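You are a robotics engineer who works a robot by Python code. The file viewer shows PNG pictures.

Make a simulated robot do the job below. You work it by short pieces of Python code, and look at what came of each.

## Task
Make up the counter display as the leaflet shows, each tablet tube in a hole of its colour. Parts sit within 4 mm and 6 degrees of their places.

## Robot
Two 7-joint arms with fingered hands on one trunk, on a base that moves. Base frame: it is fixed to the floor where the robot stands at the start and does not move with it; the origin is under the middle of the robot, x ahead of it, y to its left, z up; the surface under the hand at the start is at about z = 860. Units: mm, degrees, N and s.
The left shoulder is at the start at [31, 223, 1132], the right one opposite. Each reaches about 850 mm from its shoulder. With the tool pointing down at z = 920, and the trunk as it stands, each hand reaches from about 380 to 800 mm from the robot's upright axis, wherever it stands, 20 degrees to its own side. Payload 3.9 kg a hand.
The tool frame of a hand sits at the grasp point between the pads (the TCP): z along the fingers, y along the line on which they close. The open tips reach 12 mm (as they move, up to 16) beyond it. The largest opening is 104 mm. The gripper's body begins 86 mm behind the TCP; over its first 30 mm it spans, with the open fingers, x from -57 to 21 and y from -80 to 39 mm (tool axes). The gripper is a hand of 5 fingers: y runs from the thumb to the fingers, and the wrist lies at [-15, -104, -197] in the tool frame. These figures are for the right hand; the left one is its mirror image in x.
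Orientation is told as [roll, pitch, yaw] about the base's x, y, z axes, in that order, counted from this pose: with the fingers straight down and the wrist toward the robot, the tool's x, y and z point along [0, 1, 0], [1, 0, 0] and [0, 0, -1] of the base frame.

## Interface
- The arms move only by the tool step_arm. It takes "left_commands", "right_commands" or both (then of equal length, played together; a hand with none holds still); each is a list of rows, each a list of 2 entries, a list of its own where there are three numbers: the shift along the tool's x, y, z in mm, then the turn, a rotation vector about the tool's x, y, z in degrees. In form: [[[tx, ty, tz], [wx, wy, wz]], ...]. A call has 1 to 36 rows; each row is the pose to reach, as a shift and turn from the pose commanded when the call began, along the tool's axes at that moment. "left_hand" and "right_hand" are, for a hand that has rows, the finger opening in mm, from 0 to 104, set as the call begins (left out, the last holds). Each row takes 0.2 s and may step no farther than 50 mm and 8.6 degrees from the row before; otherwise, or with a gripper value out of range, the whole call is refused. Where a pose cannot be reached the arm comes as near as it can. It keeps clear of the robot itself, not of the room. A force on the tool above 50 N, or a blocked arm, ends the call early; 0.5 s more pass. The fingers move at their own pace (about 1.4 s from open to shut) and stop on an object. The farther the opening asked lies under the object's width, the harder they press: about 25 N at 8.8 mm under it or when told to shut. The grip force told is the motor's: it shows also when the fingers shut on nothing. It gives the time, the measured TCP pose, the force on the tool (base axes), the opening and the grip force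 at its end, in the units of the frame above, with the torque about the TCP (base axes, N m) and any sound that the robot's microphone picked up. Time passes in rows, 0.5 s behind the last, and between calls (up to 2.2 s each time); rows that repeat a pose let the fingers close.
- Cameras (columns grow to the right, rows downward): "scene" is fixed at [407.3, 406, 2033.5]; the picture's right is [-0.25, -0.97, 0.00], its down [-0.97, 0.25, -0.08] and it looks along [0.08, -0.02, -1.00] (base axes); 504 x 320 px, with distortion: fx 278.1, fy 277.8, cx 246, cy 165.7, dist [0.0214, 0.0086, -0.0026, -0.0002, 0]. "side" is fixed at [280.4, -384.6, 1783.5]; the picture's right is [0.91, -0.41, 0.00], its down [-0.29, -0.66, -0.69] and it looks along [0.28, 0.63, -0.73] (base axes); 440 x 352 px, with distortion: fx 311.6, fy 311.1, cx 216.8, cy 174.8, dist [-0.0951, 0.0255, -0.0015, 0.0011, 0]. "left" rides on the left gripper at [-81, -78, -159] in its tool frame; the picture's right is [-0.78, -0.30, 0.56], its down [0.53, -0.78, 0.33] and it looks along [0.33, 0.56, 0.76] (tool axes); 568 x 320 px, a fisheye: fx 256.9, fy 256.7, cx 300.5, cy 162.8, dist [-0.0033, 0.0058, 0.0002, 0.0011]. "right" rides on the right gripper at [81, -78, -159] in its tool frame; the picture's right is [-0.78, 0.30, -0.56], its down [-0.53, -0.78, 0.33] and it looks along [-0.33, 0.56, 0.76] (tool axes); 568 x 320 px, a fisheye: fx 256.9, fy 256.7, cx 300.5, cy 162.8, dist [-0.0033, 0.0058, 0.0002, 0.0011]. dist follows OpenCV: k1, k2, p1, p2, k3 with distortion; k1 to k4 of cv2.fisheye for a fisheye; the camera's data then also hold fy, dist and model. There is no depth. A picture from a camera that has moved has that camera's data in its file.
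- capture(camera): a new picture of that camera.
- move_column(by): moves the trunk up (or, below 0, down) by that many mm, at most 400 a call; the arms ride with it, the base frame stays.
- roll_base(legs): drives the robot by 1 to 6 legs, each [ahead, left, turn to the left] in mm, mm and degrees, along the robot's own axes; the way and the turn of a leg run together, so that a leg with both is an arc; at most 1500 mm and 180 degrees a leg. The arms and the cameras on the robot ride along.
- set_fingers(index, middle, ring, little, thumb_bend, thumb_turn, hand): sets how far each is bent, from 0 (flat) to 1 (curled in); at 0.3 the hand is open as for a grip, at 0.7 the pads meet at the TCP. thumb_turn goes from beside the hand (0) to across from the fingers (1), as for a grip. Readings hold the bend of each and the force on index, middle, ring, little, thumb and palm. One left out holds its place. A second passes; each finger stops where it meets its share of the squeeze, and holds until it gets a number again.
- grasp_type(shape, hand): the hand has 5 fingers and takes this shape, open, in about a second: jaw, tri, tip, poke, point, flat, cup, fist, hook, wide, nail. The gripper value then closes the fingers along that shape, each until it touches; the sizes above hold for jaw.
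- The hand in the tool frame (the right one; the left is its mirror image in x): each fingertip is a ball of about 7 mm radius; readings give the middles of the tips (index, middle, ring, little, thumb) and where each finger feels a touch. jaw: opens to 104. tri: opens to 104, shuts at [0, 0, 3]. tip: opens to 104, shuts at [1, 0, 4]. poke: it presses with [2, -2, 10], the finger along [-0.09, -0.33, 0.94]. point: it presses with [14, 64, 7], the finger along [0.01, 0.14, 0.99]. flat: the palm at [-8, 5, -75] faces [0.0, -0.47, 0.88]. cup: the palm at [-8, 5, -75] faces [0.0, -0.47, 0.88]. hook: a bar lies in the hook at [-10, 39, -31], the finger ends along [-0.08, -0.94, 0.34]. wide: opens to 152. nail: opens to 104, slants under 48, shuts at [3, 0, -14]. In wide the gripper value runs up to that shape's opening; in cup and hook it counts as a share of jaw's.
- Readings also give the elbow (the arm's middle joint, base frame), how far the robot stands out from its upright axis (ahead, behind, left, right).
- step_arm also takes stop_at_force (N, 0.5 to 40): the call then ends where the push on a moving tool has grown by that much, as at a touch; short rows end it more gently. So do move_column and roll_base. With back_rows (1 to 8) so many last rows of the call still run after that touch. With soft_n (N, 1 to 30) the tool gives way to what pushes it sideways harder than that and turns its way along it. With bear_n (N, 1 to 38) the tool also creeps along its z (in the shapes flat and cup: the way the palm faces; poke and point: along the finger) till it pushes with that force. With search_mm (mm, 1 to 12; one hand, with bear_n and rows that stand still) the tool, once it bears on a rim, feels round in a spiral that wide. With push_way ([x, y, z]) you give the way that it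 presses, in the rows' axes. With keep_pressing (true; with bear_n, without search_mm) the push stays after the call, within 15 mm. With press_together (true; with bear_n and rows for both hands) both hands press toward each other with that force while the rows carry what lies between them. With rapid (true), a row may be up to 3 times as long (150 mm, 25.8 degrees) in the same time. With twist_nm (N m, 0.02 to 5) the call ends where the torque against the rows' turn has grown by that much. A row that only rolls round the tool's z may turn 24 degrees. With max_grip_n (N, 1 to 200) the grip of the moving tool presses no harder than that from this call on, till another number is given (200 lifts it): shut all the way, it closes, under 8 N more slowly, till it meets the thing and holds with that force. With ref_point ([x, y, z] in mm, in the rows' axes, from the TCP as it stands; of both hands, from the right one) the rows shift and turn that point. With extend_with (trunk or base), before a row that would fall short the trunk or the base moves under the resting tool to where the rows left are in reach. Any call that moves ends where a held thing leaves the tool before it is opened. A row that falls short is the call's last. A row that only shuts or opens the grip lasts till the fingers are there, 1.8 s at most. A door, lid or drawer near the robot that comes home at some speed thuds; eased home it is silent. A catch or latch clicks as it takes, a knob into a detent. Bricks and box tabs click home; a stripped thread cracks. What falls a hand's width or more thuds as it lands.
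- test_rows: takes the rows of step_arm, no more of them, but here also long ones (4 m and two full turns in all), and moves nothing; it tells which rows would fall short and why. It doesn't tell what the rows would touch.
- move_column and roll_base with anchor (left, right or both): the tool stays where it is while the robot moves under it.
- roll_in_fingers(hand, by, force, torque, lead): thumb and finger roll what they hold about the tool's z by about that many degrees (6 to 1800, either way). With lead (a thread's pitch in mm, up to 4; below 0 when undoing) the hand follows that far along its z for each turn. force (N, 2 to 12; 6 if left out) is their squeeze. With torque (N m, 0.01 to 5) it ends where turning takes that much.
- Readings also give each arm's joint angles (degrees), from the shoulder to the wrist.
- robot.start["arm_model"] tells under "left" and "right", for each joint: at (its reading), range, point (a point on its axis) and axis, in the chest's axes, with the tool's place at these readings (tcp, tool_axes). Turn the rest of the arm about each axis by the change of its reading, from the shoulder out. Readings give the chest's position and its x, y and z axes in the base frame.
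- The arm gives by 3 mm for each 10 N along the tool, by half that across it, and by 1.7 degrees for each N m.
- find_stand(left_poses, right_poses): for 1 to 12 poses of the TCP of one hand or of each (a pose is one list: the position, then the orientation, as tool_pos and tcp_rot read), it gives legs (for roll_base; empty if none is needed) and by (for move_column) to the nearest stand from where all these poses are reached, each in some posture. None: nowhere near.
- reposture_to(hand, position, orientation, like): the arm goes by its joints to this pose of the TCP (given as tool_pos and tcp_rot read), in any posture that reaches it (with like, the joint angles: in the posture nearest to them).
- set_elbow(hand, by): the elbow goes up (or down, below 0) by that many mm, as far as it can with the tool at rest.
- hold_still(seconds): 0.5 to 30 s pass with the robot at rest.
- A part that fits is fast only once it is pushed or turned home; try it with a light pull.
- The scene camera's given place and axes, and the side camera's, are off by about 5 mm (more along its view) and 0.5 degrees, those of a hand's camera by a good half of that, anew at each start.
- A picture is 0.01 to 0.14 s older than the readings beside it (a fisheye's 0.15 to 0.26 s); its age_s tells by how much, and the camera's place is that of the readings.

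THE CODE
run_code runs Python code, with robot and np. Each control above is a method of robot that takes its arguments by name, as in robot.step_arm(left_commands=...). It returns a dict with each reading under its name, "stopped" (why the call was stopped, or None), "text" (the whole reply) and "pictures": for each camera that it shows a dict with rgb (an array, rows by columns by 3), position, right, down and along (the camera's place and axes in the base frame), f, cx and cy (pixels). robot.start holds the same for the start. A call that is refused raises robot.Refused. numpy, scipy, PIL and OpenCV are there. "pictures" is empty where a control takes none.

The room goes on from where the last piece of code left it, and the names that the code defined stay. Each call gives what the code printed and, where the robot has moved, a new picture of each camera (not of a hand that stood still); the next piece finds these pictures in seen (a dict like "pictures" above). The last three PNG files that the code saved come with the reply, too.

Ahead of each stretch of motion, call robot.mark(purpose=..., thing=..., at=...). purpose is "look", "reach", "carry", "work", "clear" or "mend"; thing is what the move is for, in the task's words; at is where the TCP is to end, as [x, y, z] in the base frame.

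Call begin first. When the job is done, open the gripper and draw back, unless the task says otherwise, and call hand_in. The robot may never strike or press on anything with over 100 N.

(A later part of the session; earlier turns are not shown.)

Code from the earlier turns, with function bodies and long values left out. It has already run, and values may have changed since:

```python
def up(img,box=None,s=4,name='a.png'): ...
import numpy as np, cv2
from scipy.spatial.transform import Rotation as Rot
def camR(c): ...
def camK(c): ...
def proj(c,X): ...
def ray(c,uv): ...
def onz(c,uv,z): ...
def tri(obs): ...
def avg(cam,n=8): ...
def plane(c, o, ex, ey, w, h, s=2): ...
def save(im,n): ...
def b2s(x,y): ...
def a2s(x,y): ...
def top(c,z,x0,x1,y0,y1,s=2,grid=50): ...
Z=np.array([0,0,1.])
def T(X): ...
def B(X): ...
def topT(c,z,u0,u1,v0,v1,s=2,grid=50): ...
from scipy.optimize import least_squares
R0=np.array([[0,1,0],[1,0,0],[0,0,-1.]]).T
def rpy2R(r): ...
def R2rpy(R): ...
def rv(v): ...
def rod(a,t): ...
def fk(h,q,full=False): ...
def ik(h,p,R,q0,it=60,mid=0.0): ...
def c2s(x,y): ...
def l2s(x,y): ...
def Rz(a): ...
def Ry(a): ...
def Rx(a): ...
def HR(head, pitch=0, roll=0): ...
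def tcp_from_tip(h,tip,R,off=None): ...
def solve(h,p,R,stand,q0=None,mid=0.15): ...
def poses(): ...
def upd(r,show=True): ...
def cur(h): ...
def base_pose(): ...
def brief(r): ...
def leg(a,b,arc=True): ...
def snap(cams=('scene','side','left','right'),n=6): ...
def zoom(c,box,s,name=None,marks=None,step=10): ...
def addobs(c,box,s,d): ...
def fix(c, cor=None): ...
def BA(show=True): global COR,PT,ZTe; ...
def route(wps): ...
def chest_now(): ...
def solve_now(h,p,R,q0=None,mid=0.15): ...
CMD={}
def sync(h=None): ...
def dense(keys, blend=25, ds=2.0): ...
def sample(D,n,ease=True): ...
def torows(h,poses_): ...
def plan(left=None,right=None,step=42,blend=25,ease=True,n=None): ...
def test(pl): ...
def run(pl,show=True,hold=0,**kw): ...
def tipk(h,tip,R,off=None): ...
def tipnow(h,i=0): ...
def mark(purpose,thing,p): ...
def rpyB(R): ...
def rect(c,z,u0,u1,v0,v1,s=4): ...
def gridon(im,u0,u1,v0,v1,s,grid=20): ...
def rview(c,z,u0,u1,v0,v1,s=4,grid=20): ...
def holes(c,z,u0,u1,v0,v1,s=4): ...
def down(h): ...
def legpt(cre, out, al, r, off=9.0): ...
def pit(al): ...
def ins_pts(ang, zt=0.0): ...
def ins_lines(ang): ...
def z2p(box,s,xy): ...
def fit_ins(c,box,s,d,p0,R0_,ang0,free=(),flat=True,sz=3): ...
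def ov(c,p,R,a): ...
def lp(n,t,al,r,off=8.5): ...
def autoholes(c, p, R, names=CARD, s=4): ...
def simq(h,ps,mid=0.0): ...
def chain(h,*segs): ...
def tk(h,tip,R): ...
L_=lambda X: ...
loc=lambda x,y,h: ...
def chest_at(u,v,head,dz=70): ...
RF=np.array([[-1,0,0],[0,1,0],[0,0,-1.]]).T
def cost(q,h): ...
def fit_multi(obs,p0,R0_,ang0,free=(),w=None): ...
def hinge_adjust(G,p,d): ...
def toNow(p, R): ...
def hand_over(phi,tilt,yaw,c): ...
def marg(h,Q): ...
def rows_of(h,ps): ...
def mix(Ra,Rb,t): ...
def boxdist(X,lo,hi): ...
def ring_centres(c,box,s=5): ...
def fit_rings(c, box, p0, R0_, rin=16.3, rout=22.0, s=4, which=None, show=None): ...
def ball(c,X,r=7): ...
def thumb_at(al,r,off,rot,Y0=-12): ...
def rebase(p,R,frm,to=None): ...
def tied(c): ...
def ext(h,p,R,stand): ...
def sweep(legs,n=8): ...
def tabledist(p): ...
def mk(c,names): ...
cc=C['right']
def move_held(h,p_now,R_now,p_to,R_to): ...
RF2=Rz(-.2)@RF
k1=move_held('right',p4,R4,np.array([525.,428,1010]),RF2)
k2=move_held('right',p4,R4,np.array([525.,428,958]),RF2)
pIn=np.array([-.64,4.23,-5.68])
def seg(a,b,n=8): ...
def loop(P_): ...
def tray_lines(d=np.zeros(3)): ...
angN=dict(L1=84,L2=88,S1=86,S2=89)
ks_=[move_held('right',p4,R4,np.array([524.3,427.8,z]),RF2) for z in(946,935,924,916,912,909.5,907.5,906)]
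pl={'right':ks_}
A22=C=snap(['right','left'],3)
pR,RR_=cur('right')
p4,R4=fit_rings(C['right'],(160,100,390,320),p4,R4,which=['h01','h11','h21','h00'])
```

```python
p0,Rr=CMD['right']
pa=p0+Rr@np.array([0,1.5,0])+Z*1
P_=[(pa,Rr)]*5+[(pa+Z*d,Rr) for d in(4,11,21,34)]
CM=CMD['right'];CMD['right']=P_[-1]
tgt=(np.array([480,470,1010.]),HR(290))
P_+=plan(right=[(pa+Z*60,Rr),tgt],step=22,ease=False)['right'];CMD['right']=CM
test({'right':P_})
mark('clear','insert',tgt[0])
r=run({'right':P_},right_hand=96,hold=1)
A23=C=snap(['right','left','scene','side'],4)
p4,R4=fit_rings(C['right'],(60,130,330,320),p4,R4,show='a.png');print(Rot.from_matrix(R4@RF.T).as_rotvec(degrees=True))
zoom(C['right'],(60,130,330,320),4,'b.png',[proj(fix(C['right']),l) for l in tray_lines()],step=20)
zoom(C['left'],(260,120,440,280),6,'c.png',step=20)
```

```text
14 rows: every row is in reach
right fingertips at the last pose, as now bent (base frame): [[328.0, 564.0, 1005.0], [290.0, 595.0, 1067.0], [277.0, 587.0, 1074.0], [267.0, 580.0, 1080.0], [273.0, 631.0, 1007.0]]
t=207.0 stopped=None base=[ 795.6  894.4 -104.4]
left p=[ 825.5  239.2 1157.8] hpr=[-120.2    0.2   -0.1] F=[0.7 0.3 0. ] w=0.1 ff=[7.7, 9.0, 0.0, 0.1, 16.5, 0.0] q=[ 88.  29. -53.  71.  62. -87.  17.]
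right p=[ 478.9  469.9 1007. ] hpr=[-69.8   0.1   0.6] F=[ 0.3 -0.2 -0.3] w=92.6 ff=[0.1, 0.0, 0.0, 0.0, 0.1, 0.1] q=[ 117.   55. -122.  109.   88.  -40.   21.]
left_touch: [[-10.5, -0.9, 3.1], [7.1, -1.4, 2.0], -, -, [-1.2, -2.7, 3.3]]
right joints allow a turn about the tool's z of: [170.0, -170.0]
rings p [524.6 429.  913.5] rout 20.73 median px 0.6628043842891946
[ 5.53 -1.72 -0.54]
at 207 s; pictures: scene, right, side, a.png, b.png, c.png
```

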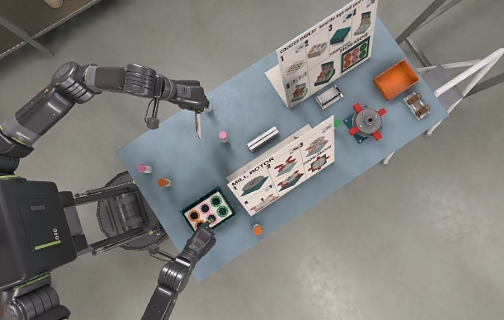

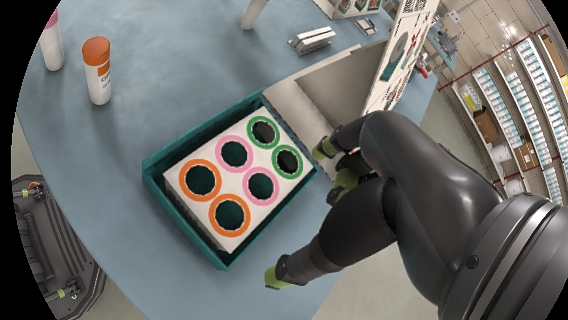

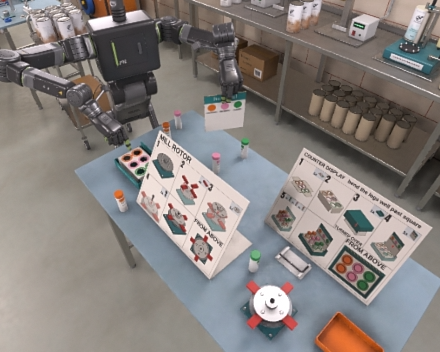

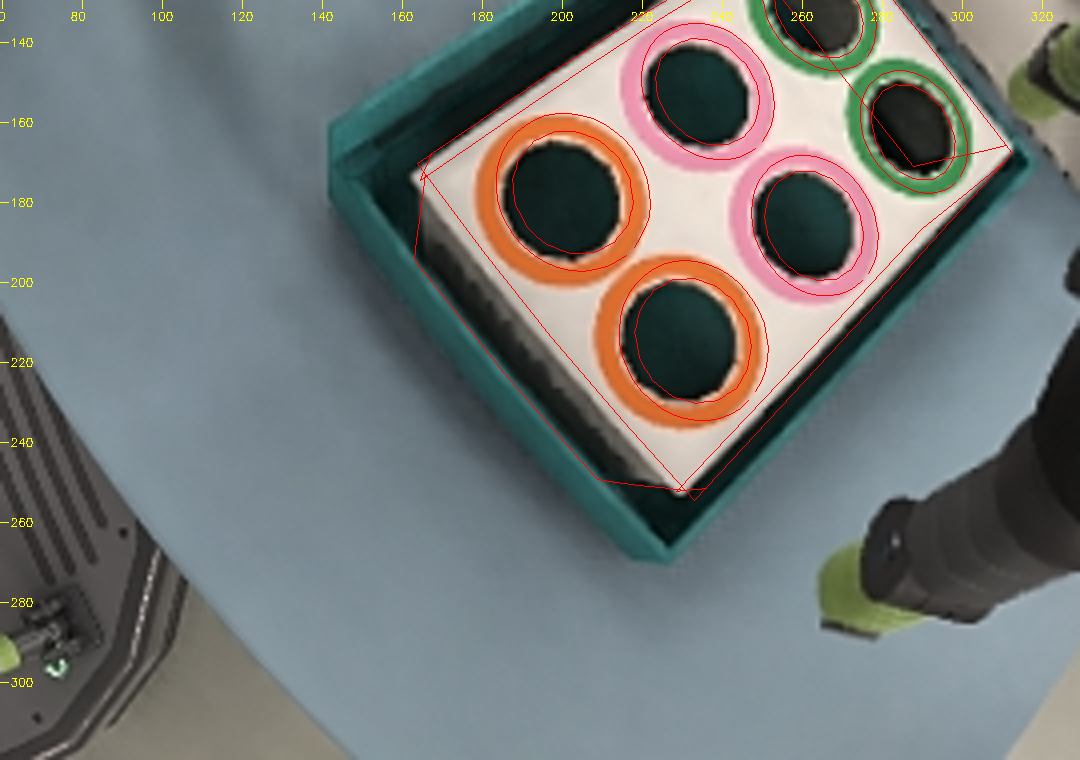

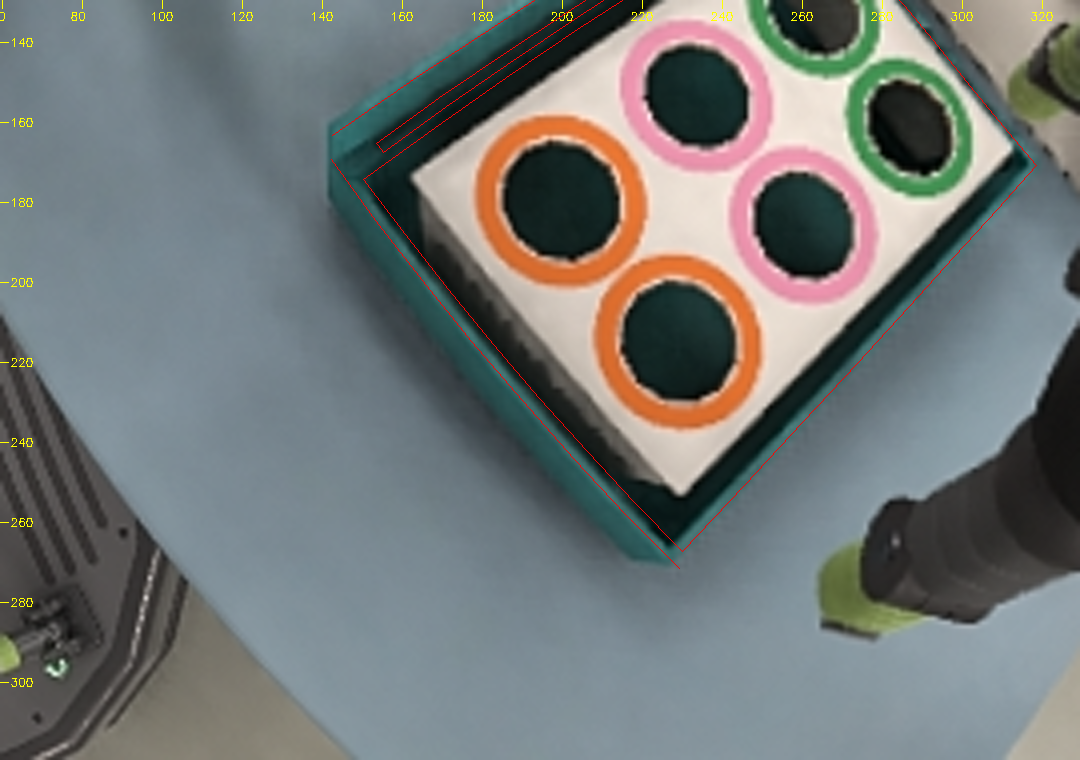

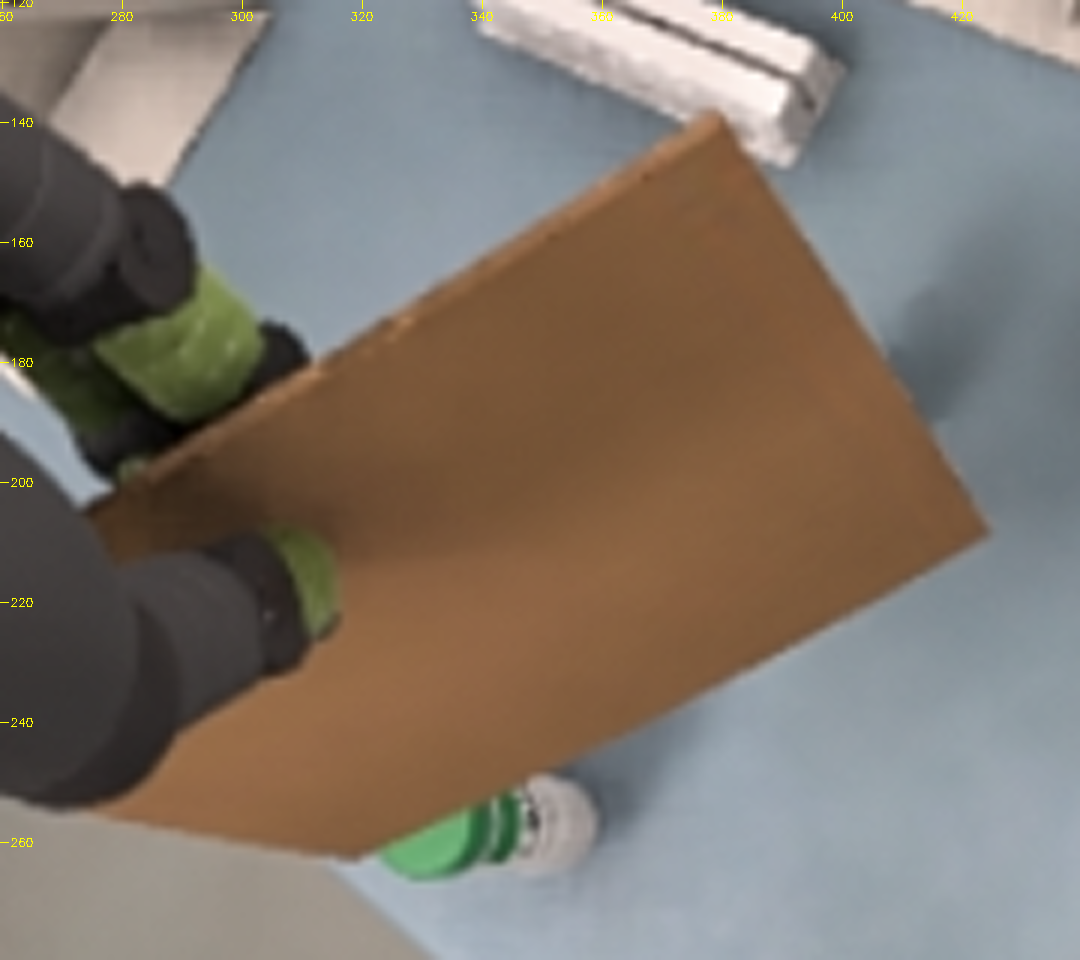

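```python
p1,R1,a1=fit_multi([(C['right'],(60,130),4,{'h01':(561,200),'h00':(678,341),'h11':(697,95),'h10':(803,225),'h20':(909,127)})],np.array([525,427,908.]),RF2,angN)
pD,RD=fit_rings(C['right'],(130,75,330,280),p1,R1,show='a.png');print(Rot.from_matrix(RD@RF.T).as_rotvec(degrees=True))
HW,HH=153.,166.
def hdr_pts():  # local: X along the width (tool x), Y normal, Z down; origin at the top edge's middle
    return dict(TL=np.array([-HW/2,0,0]),TR=np.array([HW/2,0,0]),BL=np.array([-HW/2,0,HH]),BR=np.array([HW/2,0,HH]))
def fit_hdr(obs,p0,R0_,prior=None):
    P=hdr_pts();cfs=[fix(o[0]) for o in obs]
    def f(x):
        p=p0+x[:3];R=rv(x[3:])@R0_;r=[]
        for cf,(c,box,s,d) in zip(cfs,obs):
            for n,xy in d.items():
                uv=z2p(box,s,xy)
                if n in P: r+=list((proj(cf,p+R@P[n])[0]-uv)/.5)
                else:
                    a,b=p+R@P[n[:2]]-cf['position'],p+R@P[n[2:4]]-cf['position'];nn=np.cross(a,b);nn/=np.linalg.norm(nn)
                    r.append(nn@ray(cf,uv)[0]*cf['f']/.5)
        if prior is not None: r+=list(prior(p,R))
        return np.array(r)
    so=least_squares(f,np.zeros(6),loss='soft_l1');x=so.x
    print('hdr rms',np.sqrt(np.mean(so.fun**2)).round(2));return p0+x[:3],rv(x[3:])@R0_
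pL,RL=cur('left')
pH,RH_=fit_hdr([(tied(C['left']),(260,120),6,dict(TL=(718,112),BL=(990,533),BR=(355,860),TLTR=(88,508),TRBR=(98,812)))],pL+RL@[0,0,-24],RL)
print((pH-pL)@RL,Rot.from_matrix(RL.T@RH_).as_rotvec(degrees=True))
def hdr_loop(p,R): P=hdr_pts();return loop(np.array([p+R@P[n] for n in('TL','TR','BR','BL')]))
save(np.hstack([zoom(C['side'],(190,80,260,145),10,None,[proj(fix(C['side']),hdr_loop(pH,RH_))]),zoom(C['scene'],(170,85,220,150),10,None,[proj(fix(C['scene']),hdr_loop(pH,RH_))])]),'b.png')
```

```text
p [526.2 428.1 905.8] ypr [ 179.8    0.9 -179.9] {'L1': 84.0, 'L2': 88.0, 'S1': 86.0, 'S2': 89.0} rms [0.01]
rings p [526.2 428.5 906.5] rout 23.79 median px 0.3349101494534416
[ 1.56 -0.12 -0.23]
hdr rms 0.41
[ -2.13   1.89 -22.12] [5.36 0.46 0.49]
at 207 s; pictures: a.png, b.png
```

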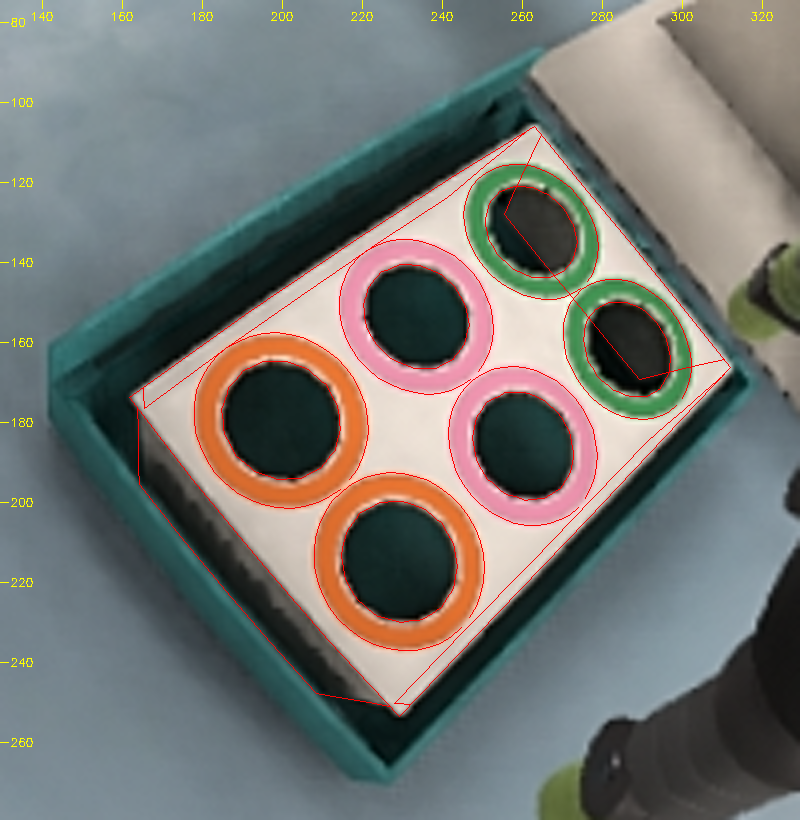

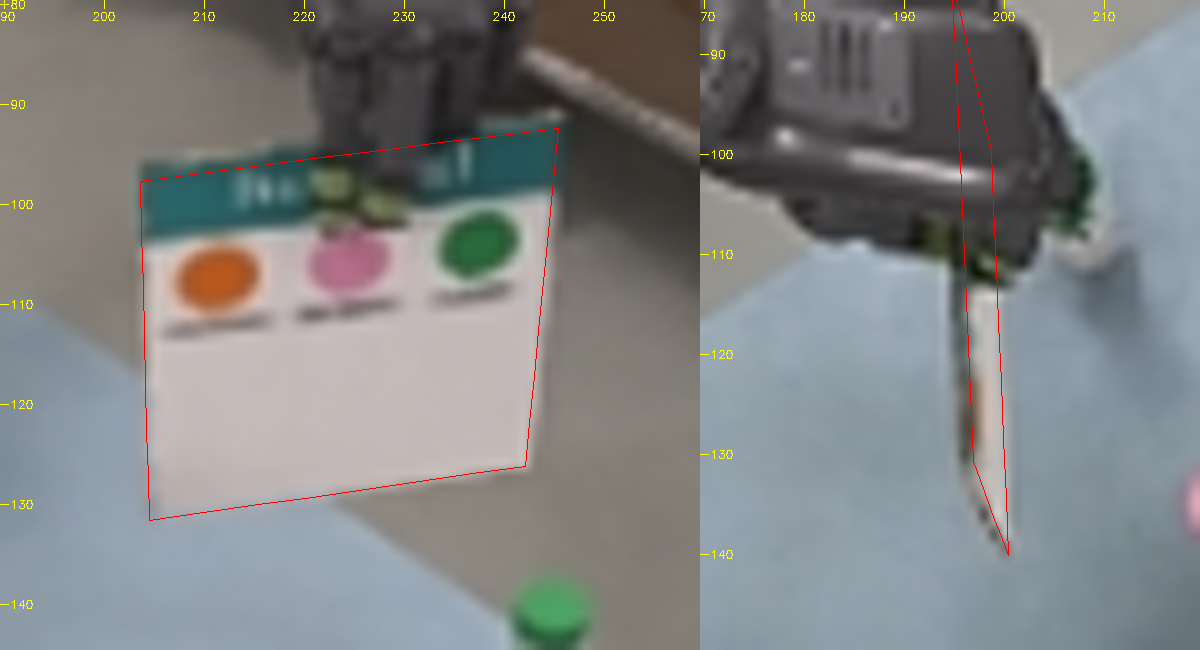

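```python
pHt=(pH-pL)@RL;RHt=RL.T@RH_
sync('left')
def hdr_pose(bottom,lean=0,yaw=0,roll=0):
    # header's bottom-edge middle at 'bottom'; lean>0: bottom leads toward +u
    Rh=HR(180+yaw,lean,roll);Rt=Rh@RHt.T;top=np.array(bottom,float)-Rh[:,2]*HH
    return top-Rt@pHt,Rt
k3=hdr_pose([584,429,935],1.5);print(k3[0],Rot.from_matrix(k3[1]@R0.T).as_euler('ZYX',degrees=True))
k2=hdr_pose([590,429,985],1.5);k1=(np.array([715,365,1155.]),HR(203,-2))
pl=plan(left=[k1,k2,k3],step=36,blend=45)
test({'left':pl['left']+[hdr_pose([592,429,z]) for z in(910,885,864)]})
mark('carry','header',k3[0])
r=run(pl,hold=1)
A24=C=snap(['right','left'],4)
pL,RL=cur('left')
zoom(C['left'],(260,110,480,300),5,'a.png',[proj(fix(C['left']),l) for l in tray_lines()+[hdr_loop(pL+RL@pHt,RL@RHt)]],step=20)
zoom(C['right'],(100,0,330,230),5,'b.png',[proj(fix(C['right']),l) for l in tray_lines()+[hdr_loop(pL+RL@pHt,RL@RHt)]],step=20)
```

```text
[ 580.07  427.05 1078.73] [-179.49   -3.86   -0.47]
17 rows: every row is in reach
left fingertips at the last pose, as now bent (base frame): [[415.0, 606.0, 1004.0], [419.0, 589.0, 1005.0], [440.0, 577.0, 1073.0], [445.0, 566.0, 1077.0], [428.0, 601.0, 1005.0]]
t=211.1 stopped=None base=[ 795.6  894.4 -104.4]
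left p=[ 581.4  427.3 1079.7] hpr=[-179.6   -4.    -0.7] F=[ 0.5  0.5 -0.6] w=0.1 ff=[7.9, 10.0, 0.0, 0.0, 18.0, 0.0] q=[ 77.   7. -54.  77.  77. -78. -14.]
right p=[ 478.9  470.7 1008. ] hpr=[-69.8   0.1   0.6] F=[-1.5  0.1 -0.7] w=92.6 ff=[0.0, 0.0, 0.0, 0.1, 0.1, 0.0] q=[ 116.   55. -123.  109.   88.  -39.   21.]
left_touch: [[-9.9, 0.0, 3.4], [6.1, -0.1, 2.8], -, -, [-1.7, -3.1, 3.3]]
left joints allow a turn about the tool's z of: [60.0, -150.0]
at 211 s; pictures: scene, left, side, a.png, b.png
```

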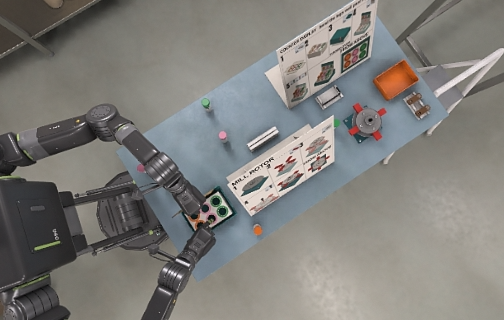

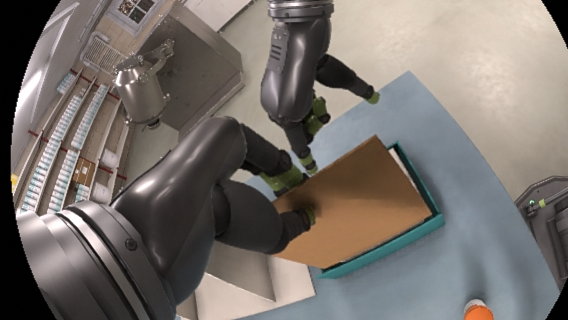

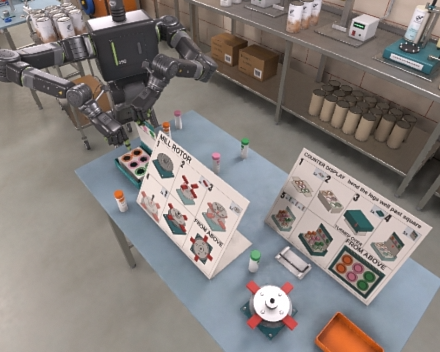

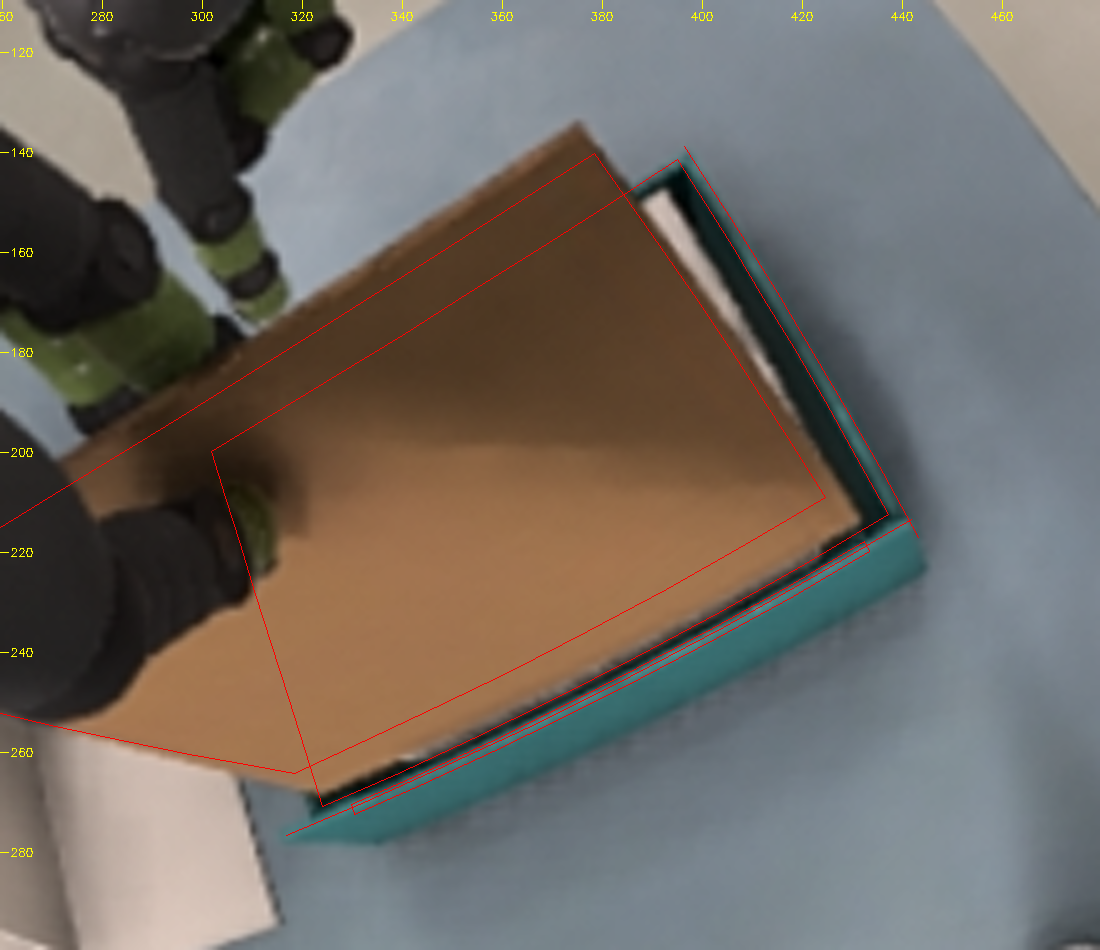

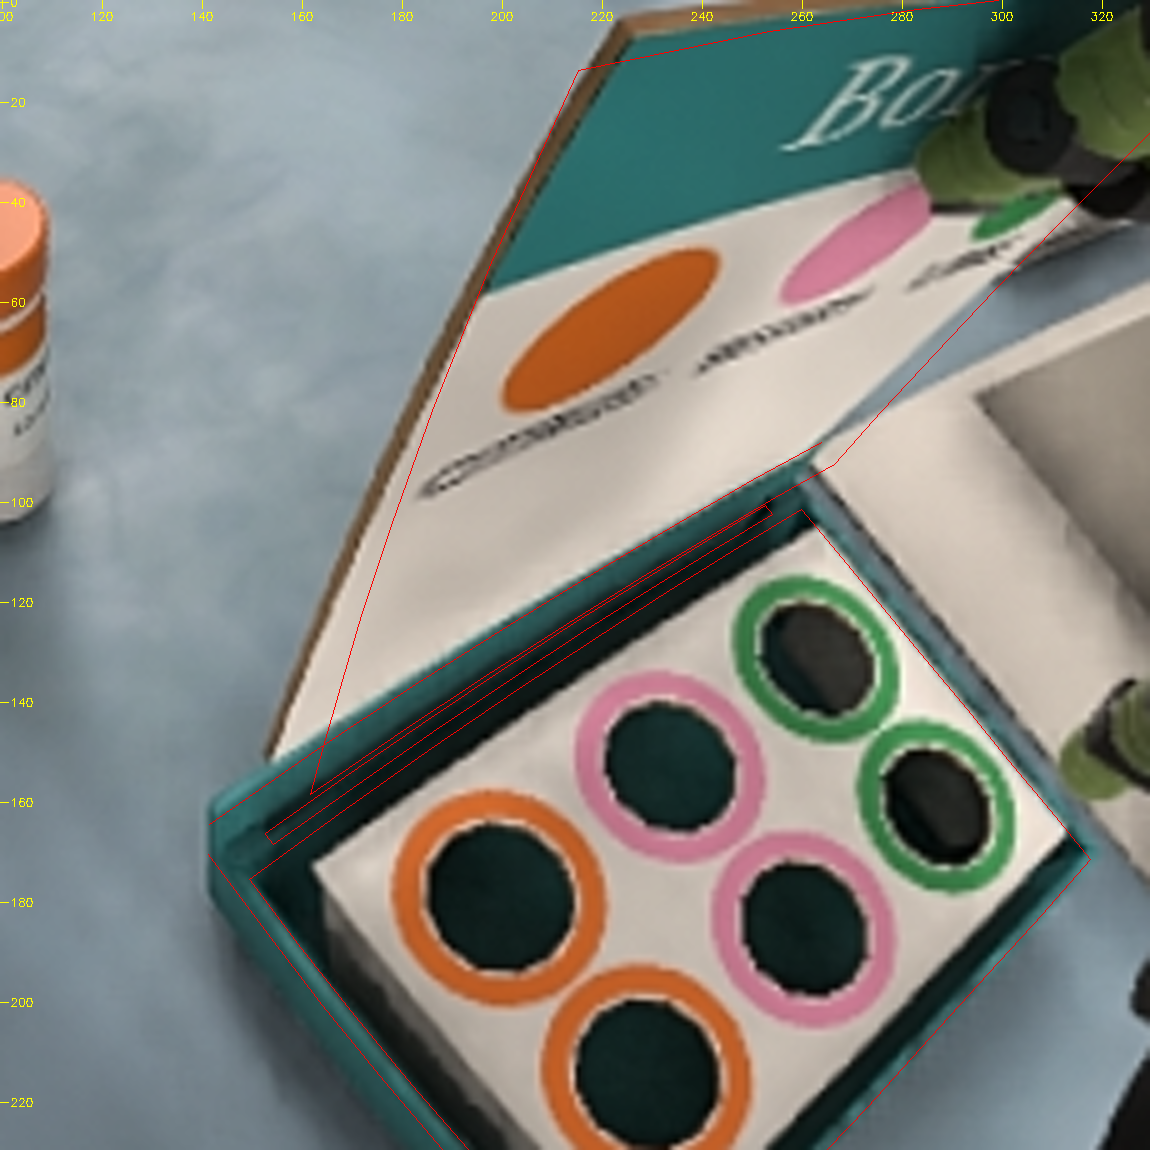

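```python
bl=(260,110);br=(100,0)
oL=(C['left'],bl,5,dict(TL=(579,121),BL=(862,522),BR=(308,793),TLTR=(65,460),TRBR=(65,722)))
oR=(C['right'],br,5,dict(TL=(624,25),BL=(270,758),BR=(810,455),TLTR=(800,3),TRBR=(985,262)))
for n,(a,b) in dict(TL=((579,121),(624,25)),BL=((862,522),(270,758)),BR=((308,793),(810,455))).items():
    print(n,tri([(fix(C['left']),z2p(bl,5,a)),(fix(C['right']),z2p(br,5,b))]))
for n,(a,b) in dict(tBL=((908,516),(208,808)),tBLb=((928,568),(208,890))).items():
    print(n,tri([(fix(C['left']),z2p(bl,5,a)),(fix(C['right']),z2p(br,5,b))]))
for nm,xy,z in[('tBL',(908,516),919.5),('tBR',(286,838),919.5),('tBLb',(928,568),862.5),('tBRb',(378,843),862.5),('tFL',(683,155),899.5)]: print(nm,onz(fix(C['left']),z2p(bl,5,xy),z).round(1))
for o in([oL],[oR],[oL,oR]):
    pH,RH_=fit_hdr(o,pL+RL@pHt,RL@RHt);print(pH,pH+RH_[:,2]*HH,Rot.from_matrix(RH_@R0.T).as_euler('ZYX',degrees=True),(pH-pL)@RL,Rot.from_matrix(RL.T@RH_).as_rotvec(degrees=True))
zoom(C['left'],(390,190,460,240),14,'a.png');zoom(C['right'],(130,125,200,185),14,'b.png')
```

```text
TL (array([ 579.75,  505.84, 1108.1 ]), [0.7, 0.7])
BL (array([595.11, 510.19, 938.61]), [1.1, 1.1])
BR (array([590.72, 353.76, 931.85]), [0.3, 0.3])
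tBL (array([597.21, 521.64, 926.49]), [0.1, 0.1])
tBLb (array([598.92, 521.28, 867.96]), [0.2, 0.2])
tBL [[595.5 521.8 919.5]]
tBR [[596.8 336.2 919.5]]
tBLb [[597.9 521.7 862.5]]
tBRb [[596.9 335.5 862.5]]
tFL [[461.1 520.4 899.5]]
hdr rms 1.38
[ 577.67  429.93 1104.42] [594.3  434.41 939.32] [178.44   5.71  -1.7 ] [ -2.92   5.45 -24.37] [ 9.74 -0.97  1.71]
hdr rms 1.76
[ 581.72  425.04 1101.45] [593.3  432.94 936.04] [179.2    3.96  -2.78] [  2.03   1.23 -21.74] [ 7.99 -2.08  0.91]
hdr rms 2.5
[ 578.77  428.82 1105.52] [592.84 434.05 940.2 ] [179.15   4.84  -1.88] [ -1.82   4.44 -25.55] [ 8.86 -1.17  1.  ]
at 211 s; pictures: a.png, b.png
```

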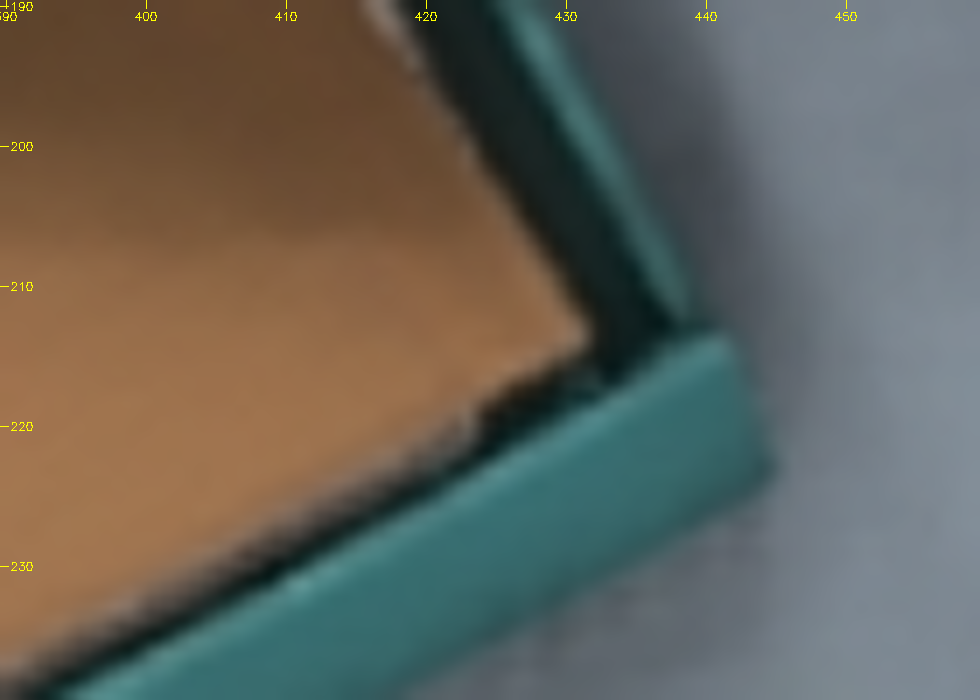

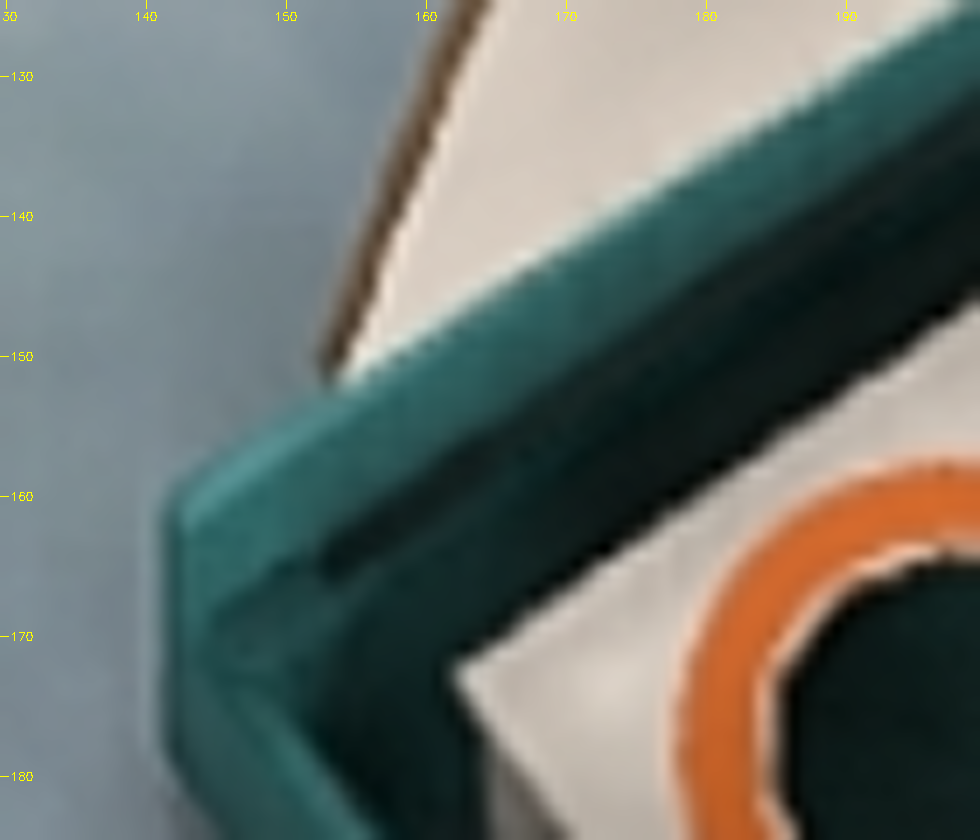

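```python
TM=dict(tBL=[596.5,521.8,919.5],tBLb=[597.7,521.8,862.5],tBR=[596,336.3,919.5],tBRb=[597,335.6,862.5],tFL=[460.3,521.7,899.5],tFR=[459.6,335.8,899.3],sL=[592,509.3,900])
def register(c,pts,sp=2.5,sr=.25):
    # pts: list of (X, uv); returns a camera (table frame) nudged to fit them
    cf=fix(c);R=camR(cf)
    def mkc(x):
        o=dict(cf);o['position']=cf['position']+x[:3];o['right'],o['down'],o['along']=R@rv(x[3:]).T;return o
    f=lambda x:np.r_[np.concatenate([(proj(mkc(x),np.array(X,float))[0]-uv)/.5 for X,uv in pts]),x[:3]/sp,x[3:]/sr]
    so=least_squares(f,np.zeros(6),loss='soft_l1');print('reg',c['name'],so.x.round(2),'res px',(so.fun[:-6]*.5).round(1));return mkc(so.x)
cL=register(C['left'],[(TM[n],z2p(bl,5,xy)) for n,xy in dict(tBL=(908,516),tBR=(286,838),tBLb=(928,568),tBRb=(378,843),tFL=(683,155)).items()])
cR=register(C['right'],[(TM['tBL'],z2p((130,125),14,(176,500))),(TM['sL'],z2p((130,125),14,(322,565))),(TM['tFL'],z2p((130,75),4,(388,783))),(TM['tFR'],z2p((130,75),4,(750,383))),(TM['tBR'],z2p((130,75),4,(540,48)))])
for n,(a,b) in dict(TL=((579,121),(624,25)),BL=((862,522),(270,758)),BR=((308,793),(810,455))).items():
    print(n,tri([(cL,z2p(bl,5,a)),(cR,z2p(br,5,b))]))
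def fit_hdr2(obs,p0,R0_,size=None):
    def f(x):
        p=p0+x[:3];R=rv(x[3:6])@R0_;W,H=(size if size else x[6:8]+[155,169]);r=[]
        P=dict(TL=np.array([-W/2,0,0]),TR=np.array([W/2,0,0]),BL=np.array([-W/2,0,H]),BR=np.array([W/2,0,H]))
        for cf,box,s,d in obs:
            for n,xy in d.items():
                uv=z2p(box,s,xy)
                if n[:4] in P: r+=list((proj(cf,p+R@P[n])[0]-uv)/.6)
                else:
                    a,b=p+R@P[n[:2]]-cf['position'],p+R@P[n[2:4]]-cf['position'];nn=np.cross(a,b);nn/=np.linalg.norm(nn)
                    r.append(nn@ray(cf,uv)[0]*cf['f']/.6)
        return np.r_[r,x[6:8]/10]
    so=least_squares(f,np.zeros(8),loss='soft_l1');x=so.x;p,R=p0+x[:3],rv(x[3:6])@R0_;W,H=(size if size else x[6:8]+[155,169])
    print('hdr top',p.round(1),'bottom',(p+R[:,2]*H).round(1),'hpr',Rot.from_matrix(R@R0.T).as_euler('ZYX',degrees=True).round(1),'size',round(W,1),round(H,1),'res',(so.fun[:-2]*.6).round(1));return p,R
pH,RH_=fit_hdr2([(cL,bl,5,dict(TL=(579,121),BL=(862,522),BR=(308,793),TLTR=(65,460),TRBR=(65,722))),(cR,br,5,dict(TL=(624,25),BL=(270,758),TLTR=(800,3),TRBR=(985,262),TRBR2=(880,380)))],pH,RH_)
print(pL,CMD['left'][0])
```

```text
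reg left [ 0.51  0.14  0.64  0.01  0.04 -0.16] res px [ 0.1  0.8 -0.  -0.3 -0.3 -0.1  0.1  0.3  0.1 -0.5]
reg right [-1.21  1.14 -1.29 -0.13  0.27  0.34] res px [-0.8  1.3  0.5 -0.1 -0.1 -0.6  2.4 -0.1 -0.3  0.1]
TL (array([ 578.81,  506.46, 1106.51]), [0.3, 0.3])
BL (array([594.09, 510.52, 934.31]), [1.1, 1.1])
BR (array([589.99, 352.85, 929.22]), [0.8, 0.8])
hdr top [ 577.8  429.4 1104.6] bottom [592.4 433.2 934.4] hpr [179.1   4.9  -1.3] size 153.9 170.8 res [-0.7  0.2 -1.8 -0.6  1.7  0.  -0.9 -1.4 -0.6  0.2 -0.2 -0.2  0.2  2.8 -0.3]
[ 581.42  427.33 1079.7 ] [ 580.07  427.05 1078.73]
at 211 s; pictures: none, as the robot has not moved
```

```python
HH=170.5;HW=155
p0,Rr=CMD['left'];pHt=(pH-p0)@Rr;RHt=Rr.T@RH_;print(pHt)
ks_=[hdr_pose([585.5,430.5,928],4.4,0.3,-.4),hdr_pose([585,429.6,918],3.8,0,0),hdr_pose([586,429.5,911],3.3,-.1,0),hdr_pose([592,429.5,908],3.0,-.1,0),hdr_pose([597.5,429.5,906],3.0,-.1,0),hdr_pose([601,429.5,904.5],3.0,-.1,0)]
for p,R in ks_: print(p.round(1),(p+R@pHt).round(1))
pl=plan(left=ks_,step=6,blend=2);test(pl)
mark('carry','header',ks_[-1][0])
r=run(pl,hold=1)
A25=C=snap(['right','left'],4)
zoom(C['left'],(260,110,480,300),5,'a.png',[proj(fix(C['left']),l) for l in tray_lines()[2:]],step=20)
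zoom(C['right'],(100,0,330,230),5,'b.png',step=20)
zoom(C['right'],(130,125,200,185),14,'c.png')
```

```text
[ -2.56   3.95 -25.64]
[ 574.5  426.5 1072.1] [ 572.4  429.2 1098. ]
[ 575.5  426.7 1062.3] [ 573.7  429.6 1088.1]
[ 577.7  426.6 1055.4] [ 576.2  429.5 1081.2]
[ 584.5  426.6 1052.4] [ 583.1  429.5 1078.3]
[ 590.   426.6 1050.4] [ 588.6  429.5 1076.3]
[ 593.5  426.6 1048.9] [ 592.1  429.5 1074.8]
10 rows: every row is in reach
left fingertips at the last pose, as now bent (base frame): [[415.0, 605.0, 1045.0], [421.0, 589.0, 1047.0], [442.0, 579.0, 1115.0], [447.0, 568.0, 1119.0], [429.0, 601.0, 1046.0]]
t=213.4 stopped=None base=[ 795.6  894.4 -104.4]
left p=[ 596.1  426.5 1048.9] hpr=[-179.    -5.5    0.8] F=[ 0.1 -0.8  0.4] w=0.1 ff=[8.4, 7.8, 0.1, 0.0, 15.9, 0.0] q=[ 72.  11. -55.  82.  74. -75. -14.]
right p=[ 479.   470.6 1008.1] hpr=[-69.8   0.1   0.6] F=[0.  1.3 0.8] w=92.6 ff=[0.0, 0.1, 0.0, 0.0, 0.0, 0.0] q=[ 116.   55. -123.  109.   88.  -39.   21.]
left_touch: [[-8.8, -0.8, 3.6], [9.1, 0.4, 3.3], -, -, [1.2, -2.7, 2.3]]
left joints allow a turn about the tool's z of: [70.0, -170.0]
at 213 s; pictures: scene, left, side, a.png, b.png, c.png
```

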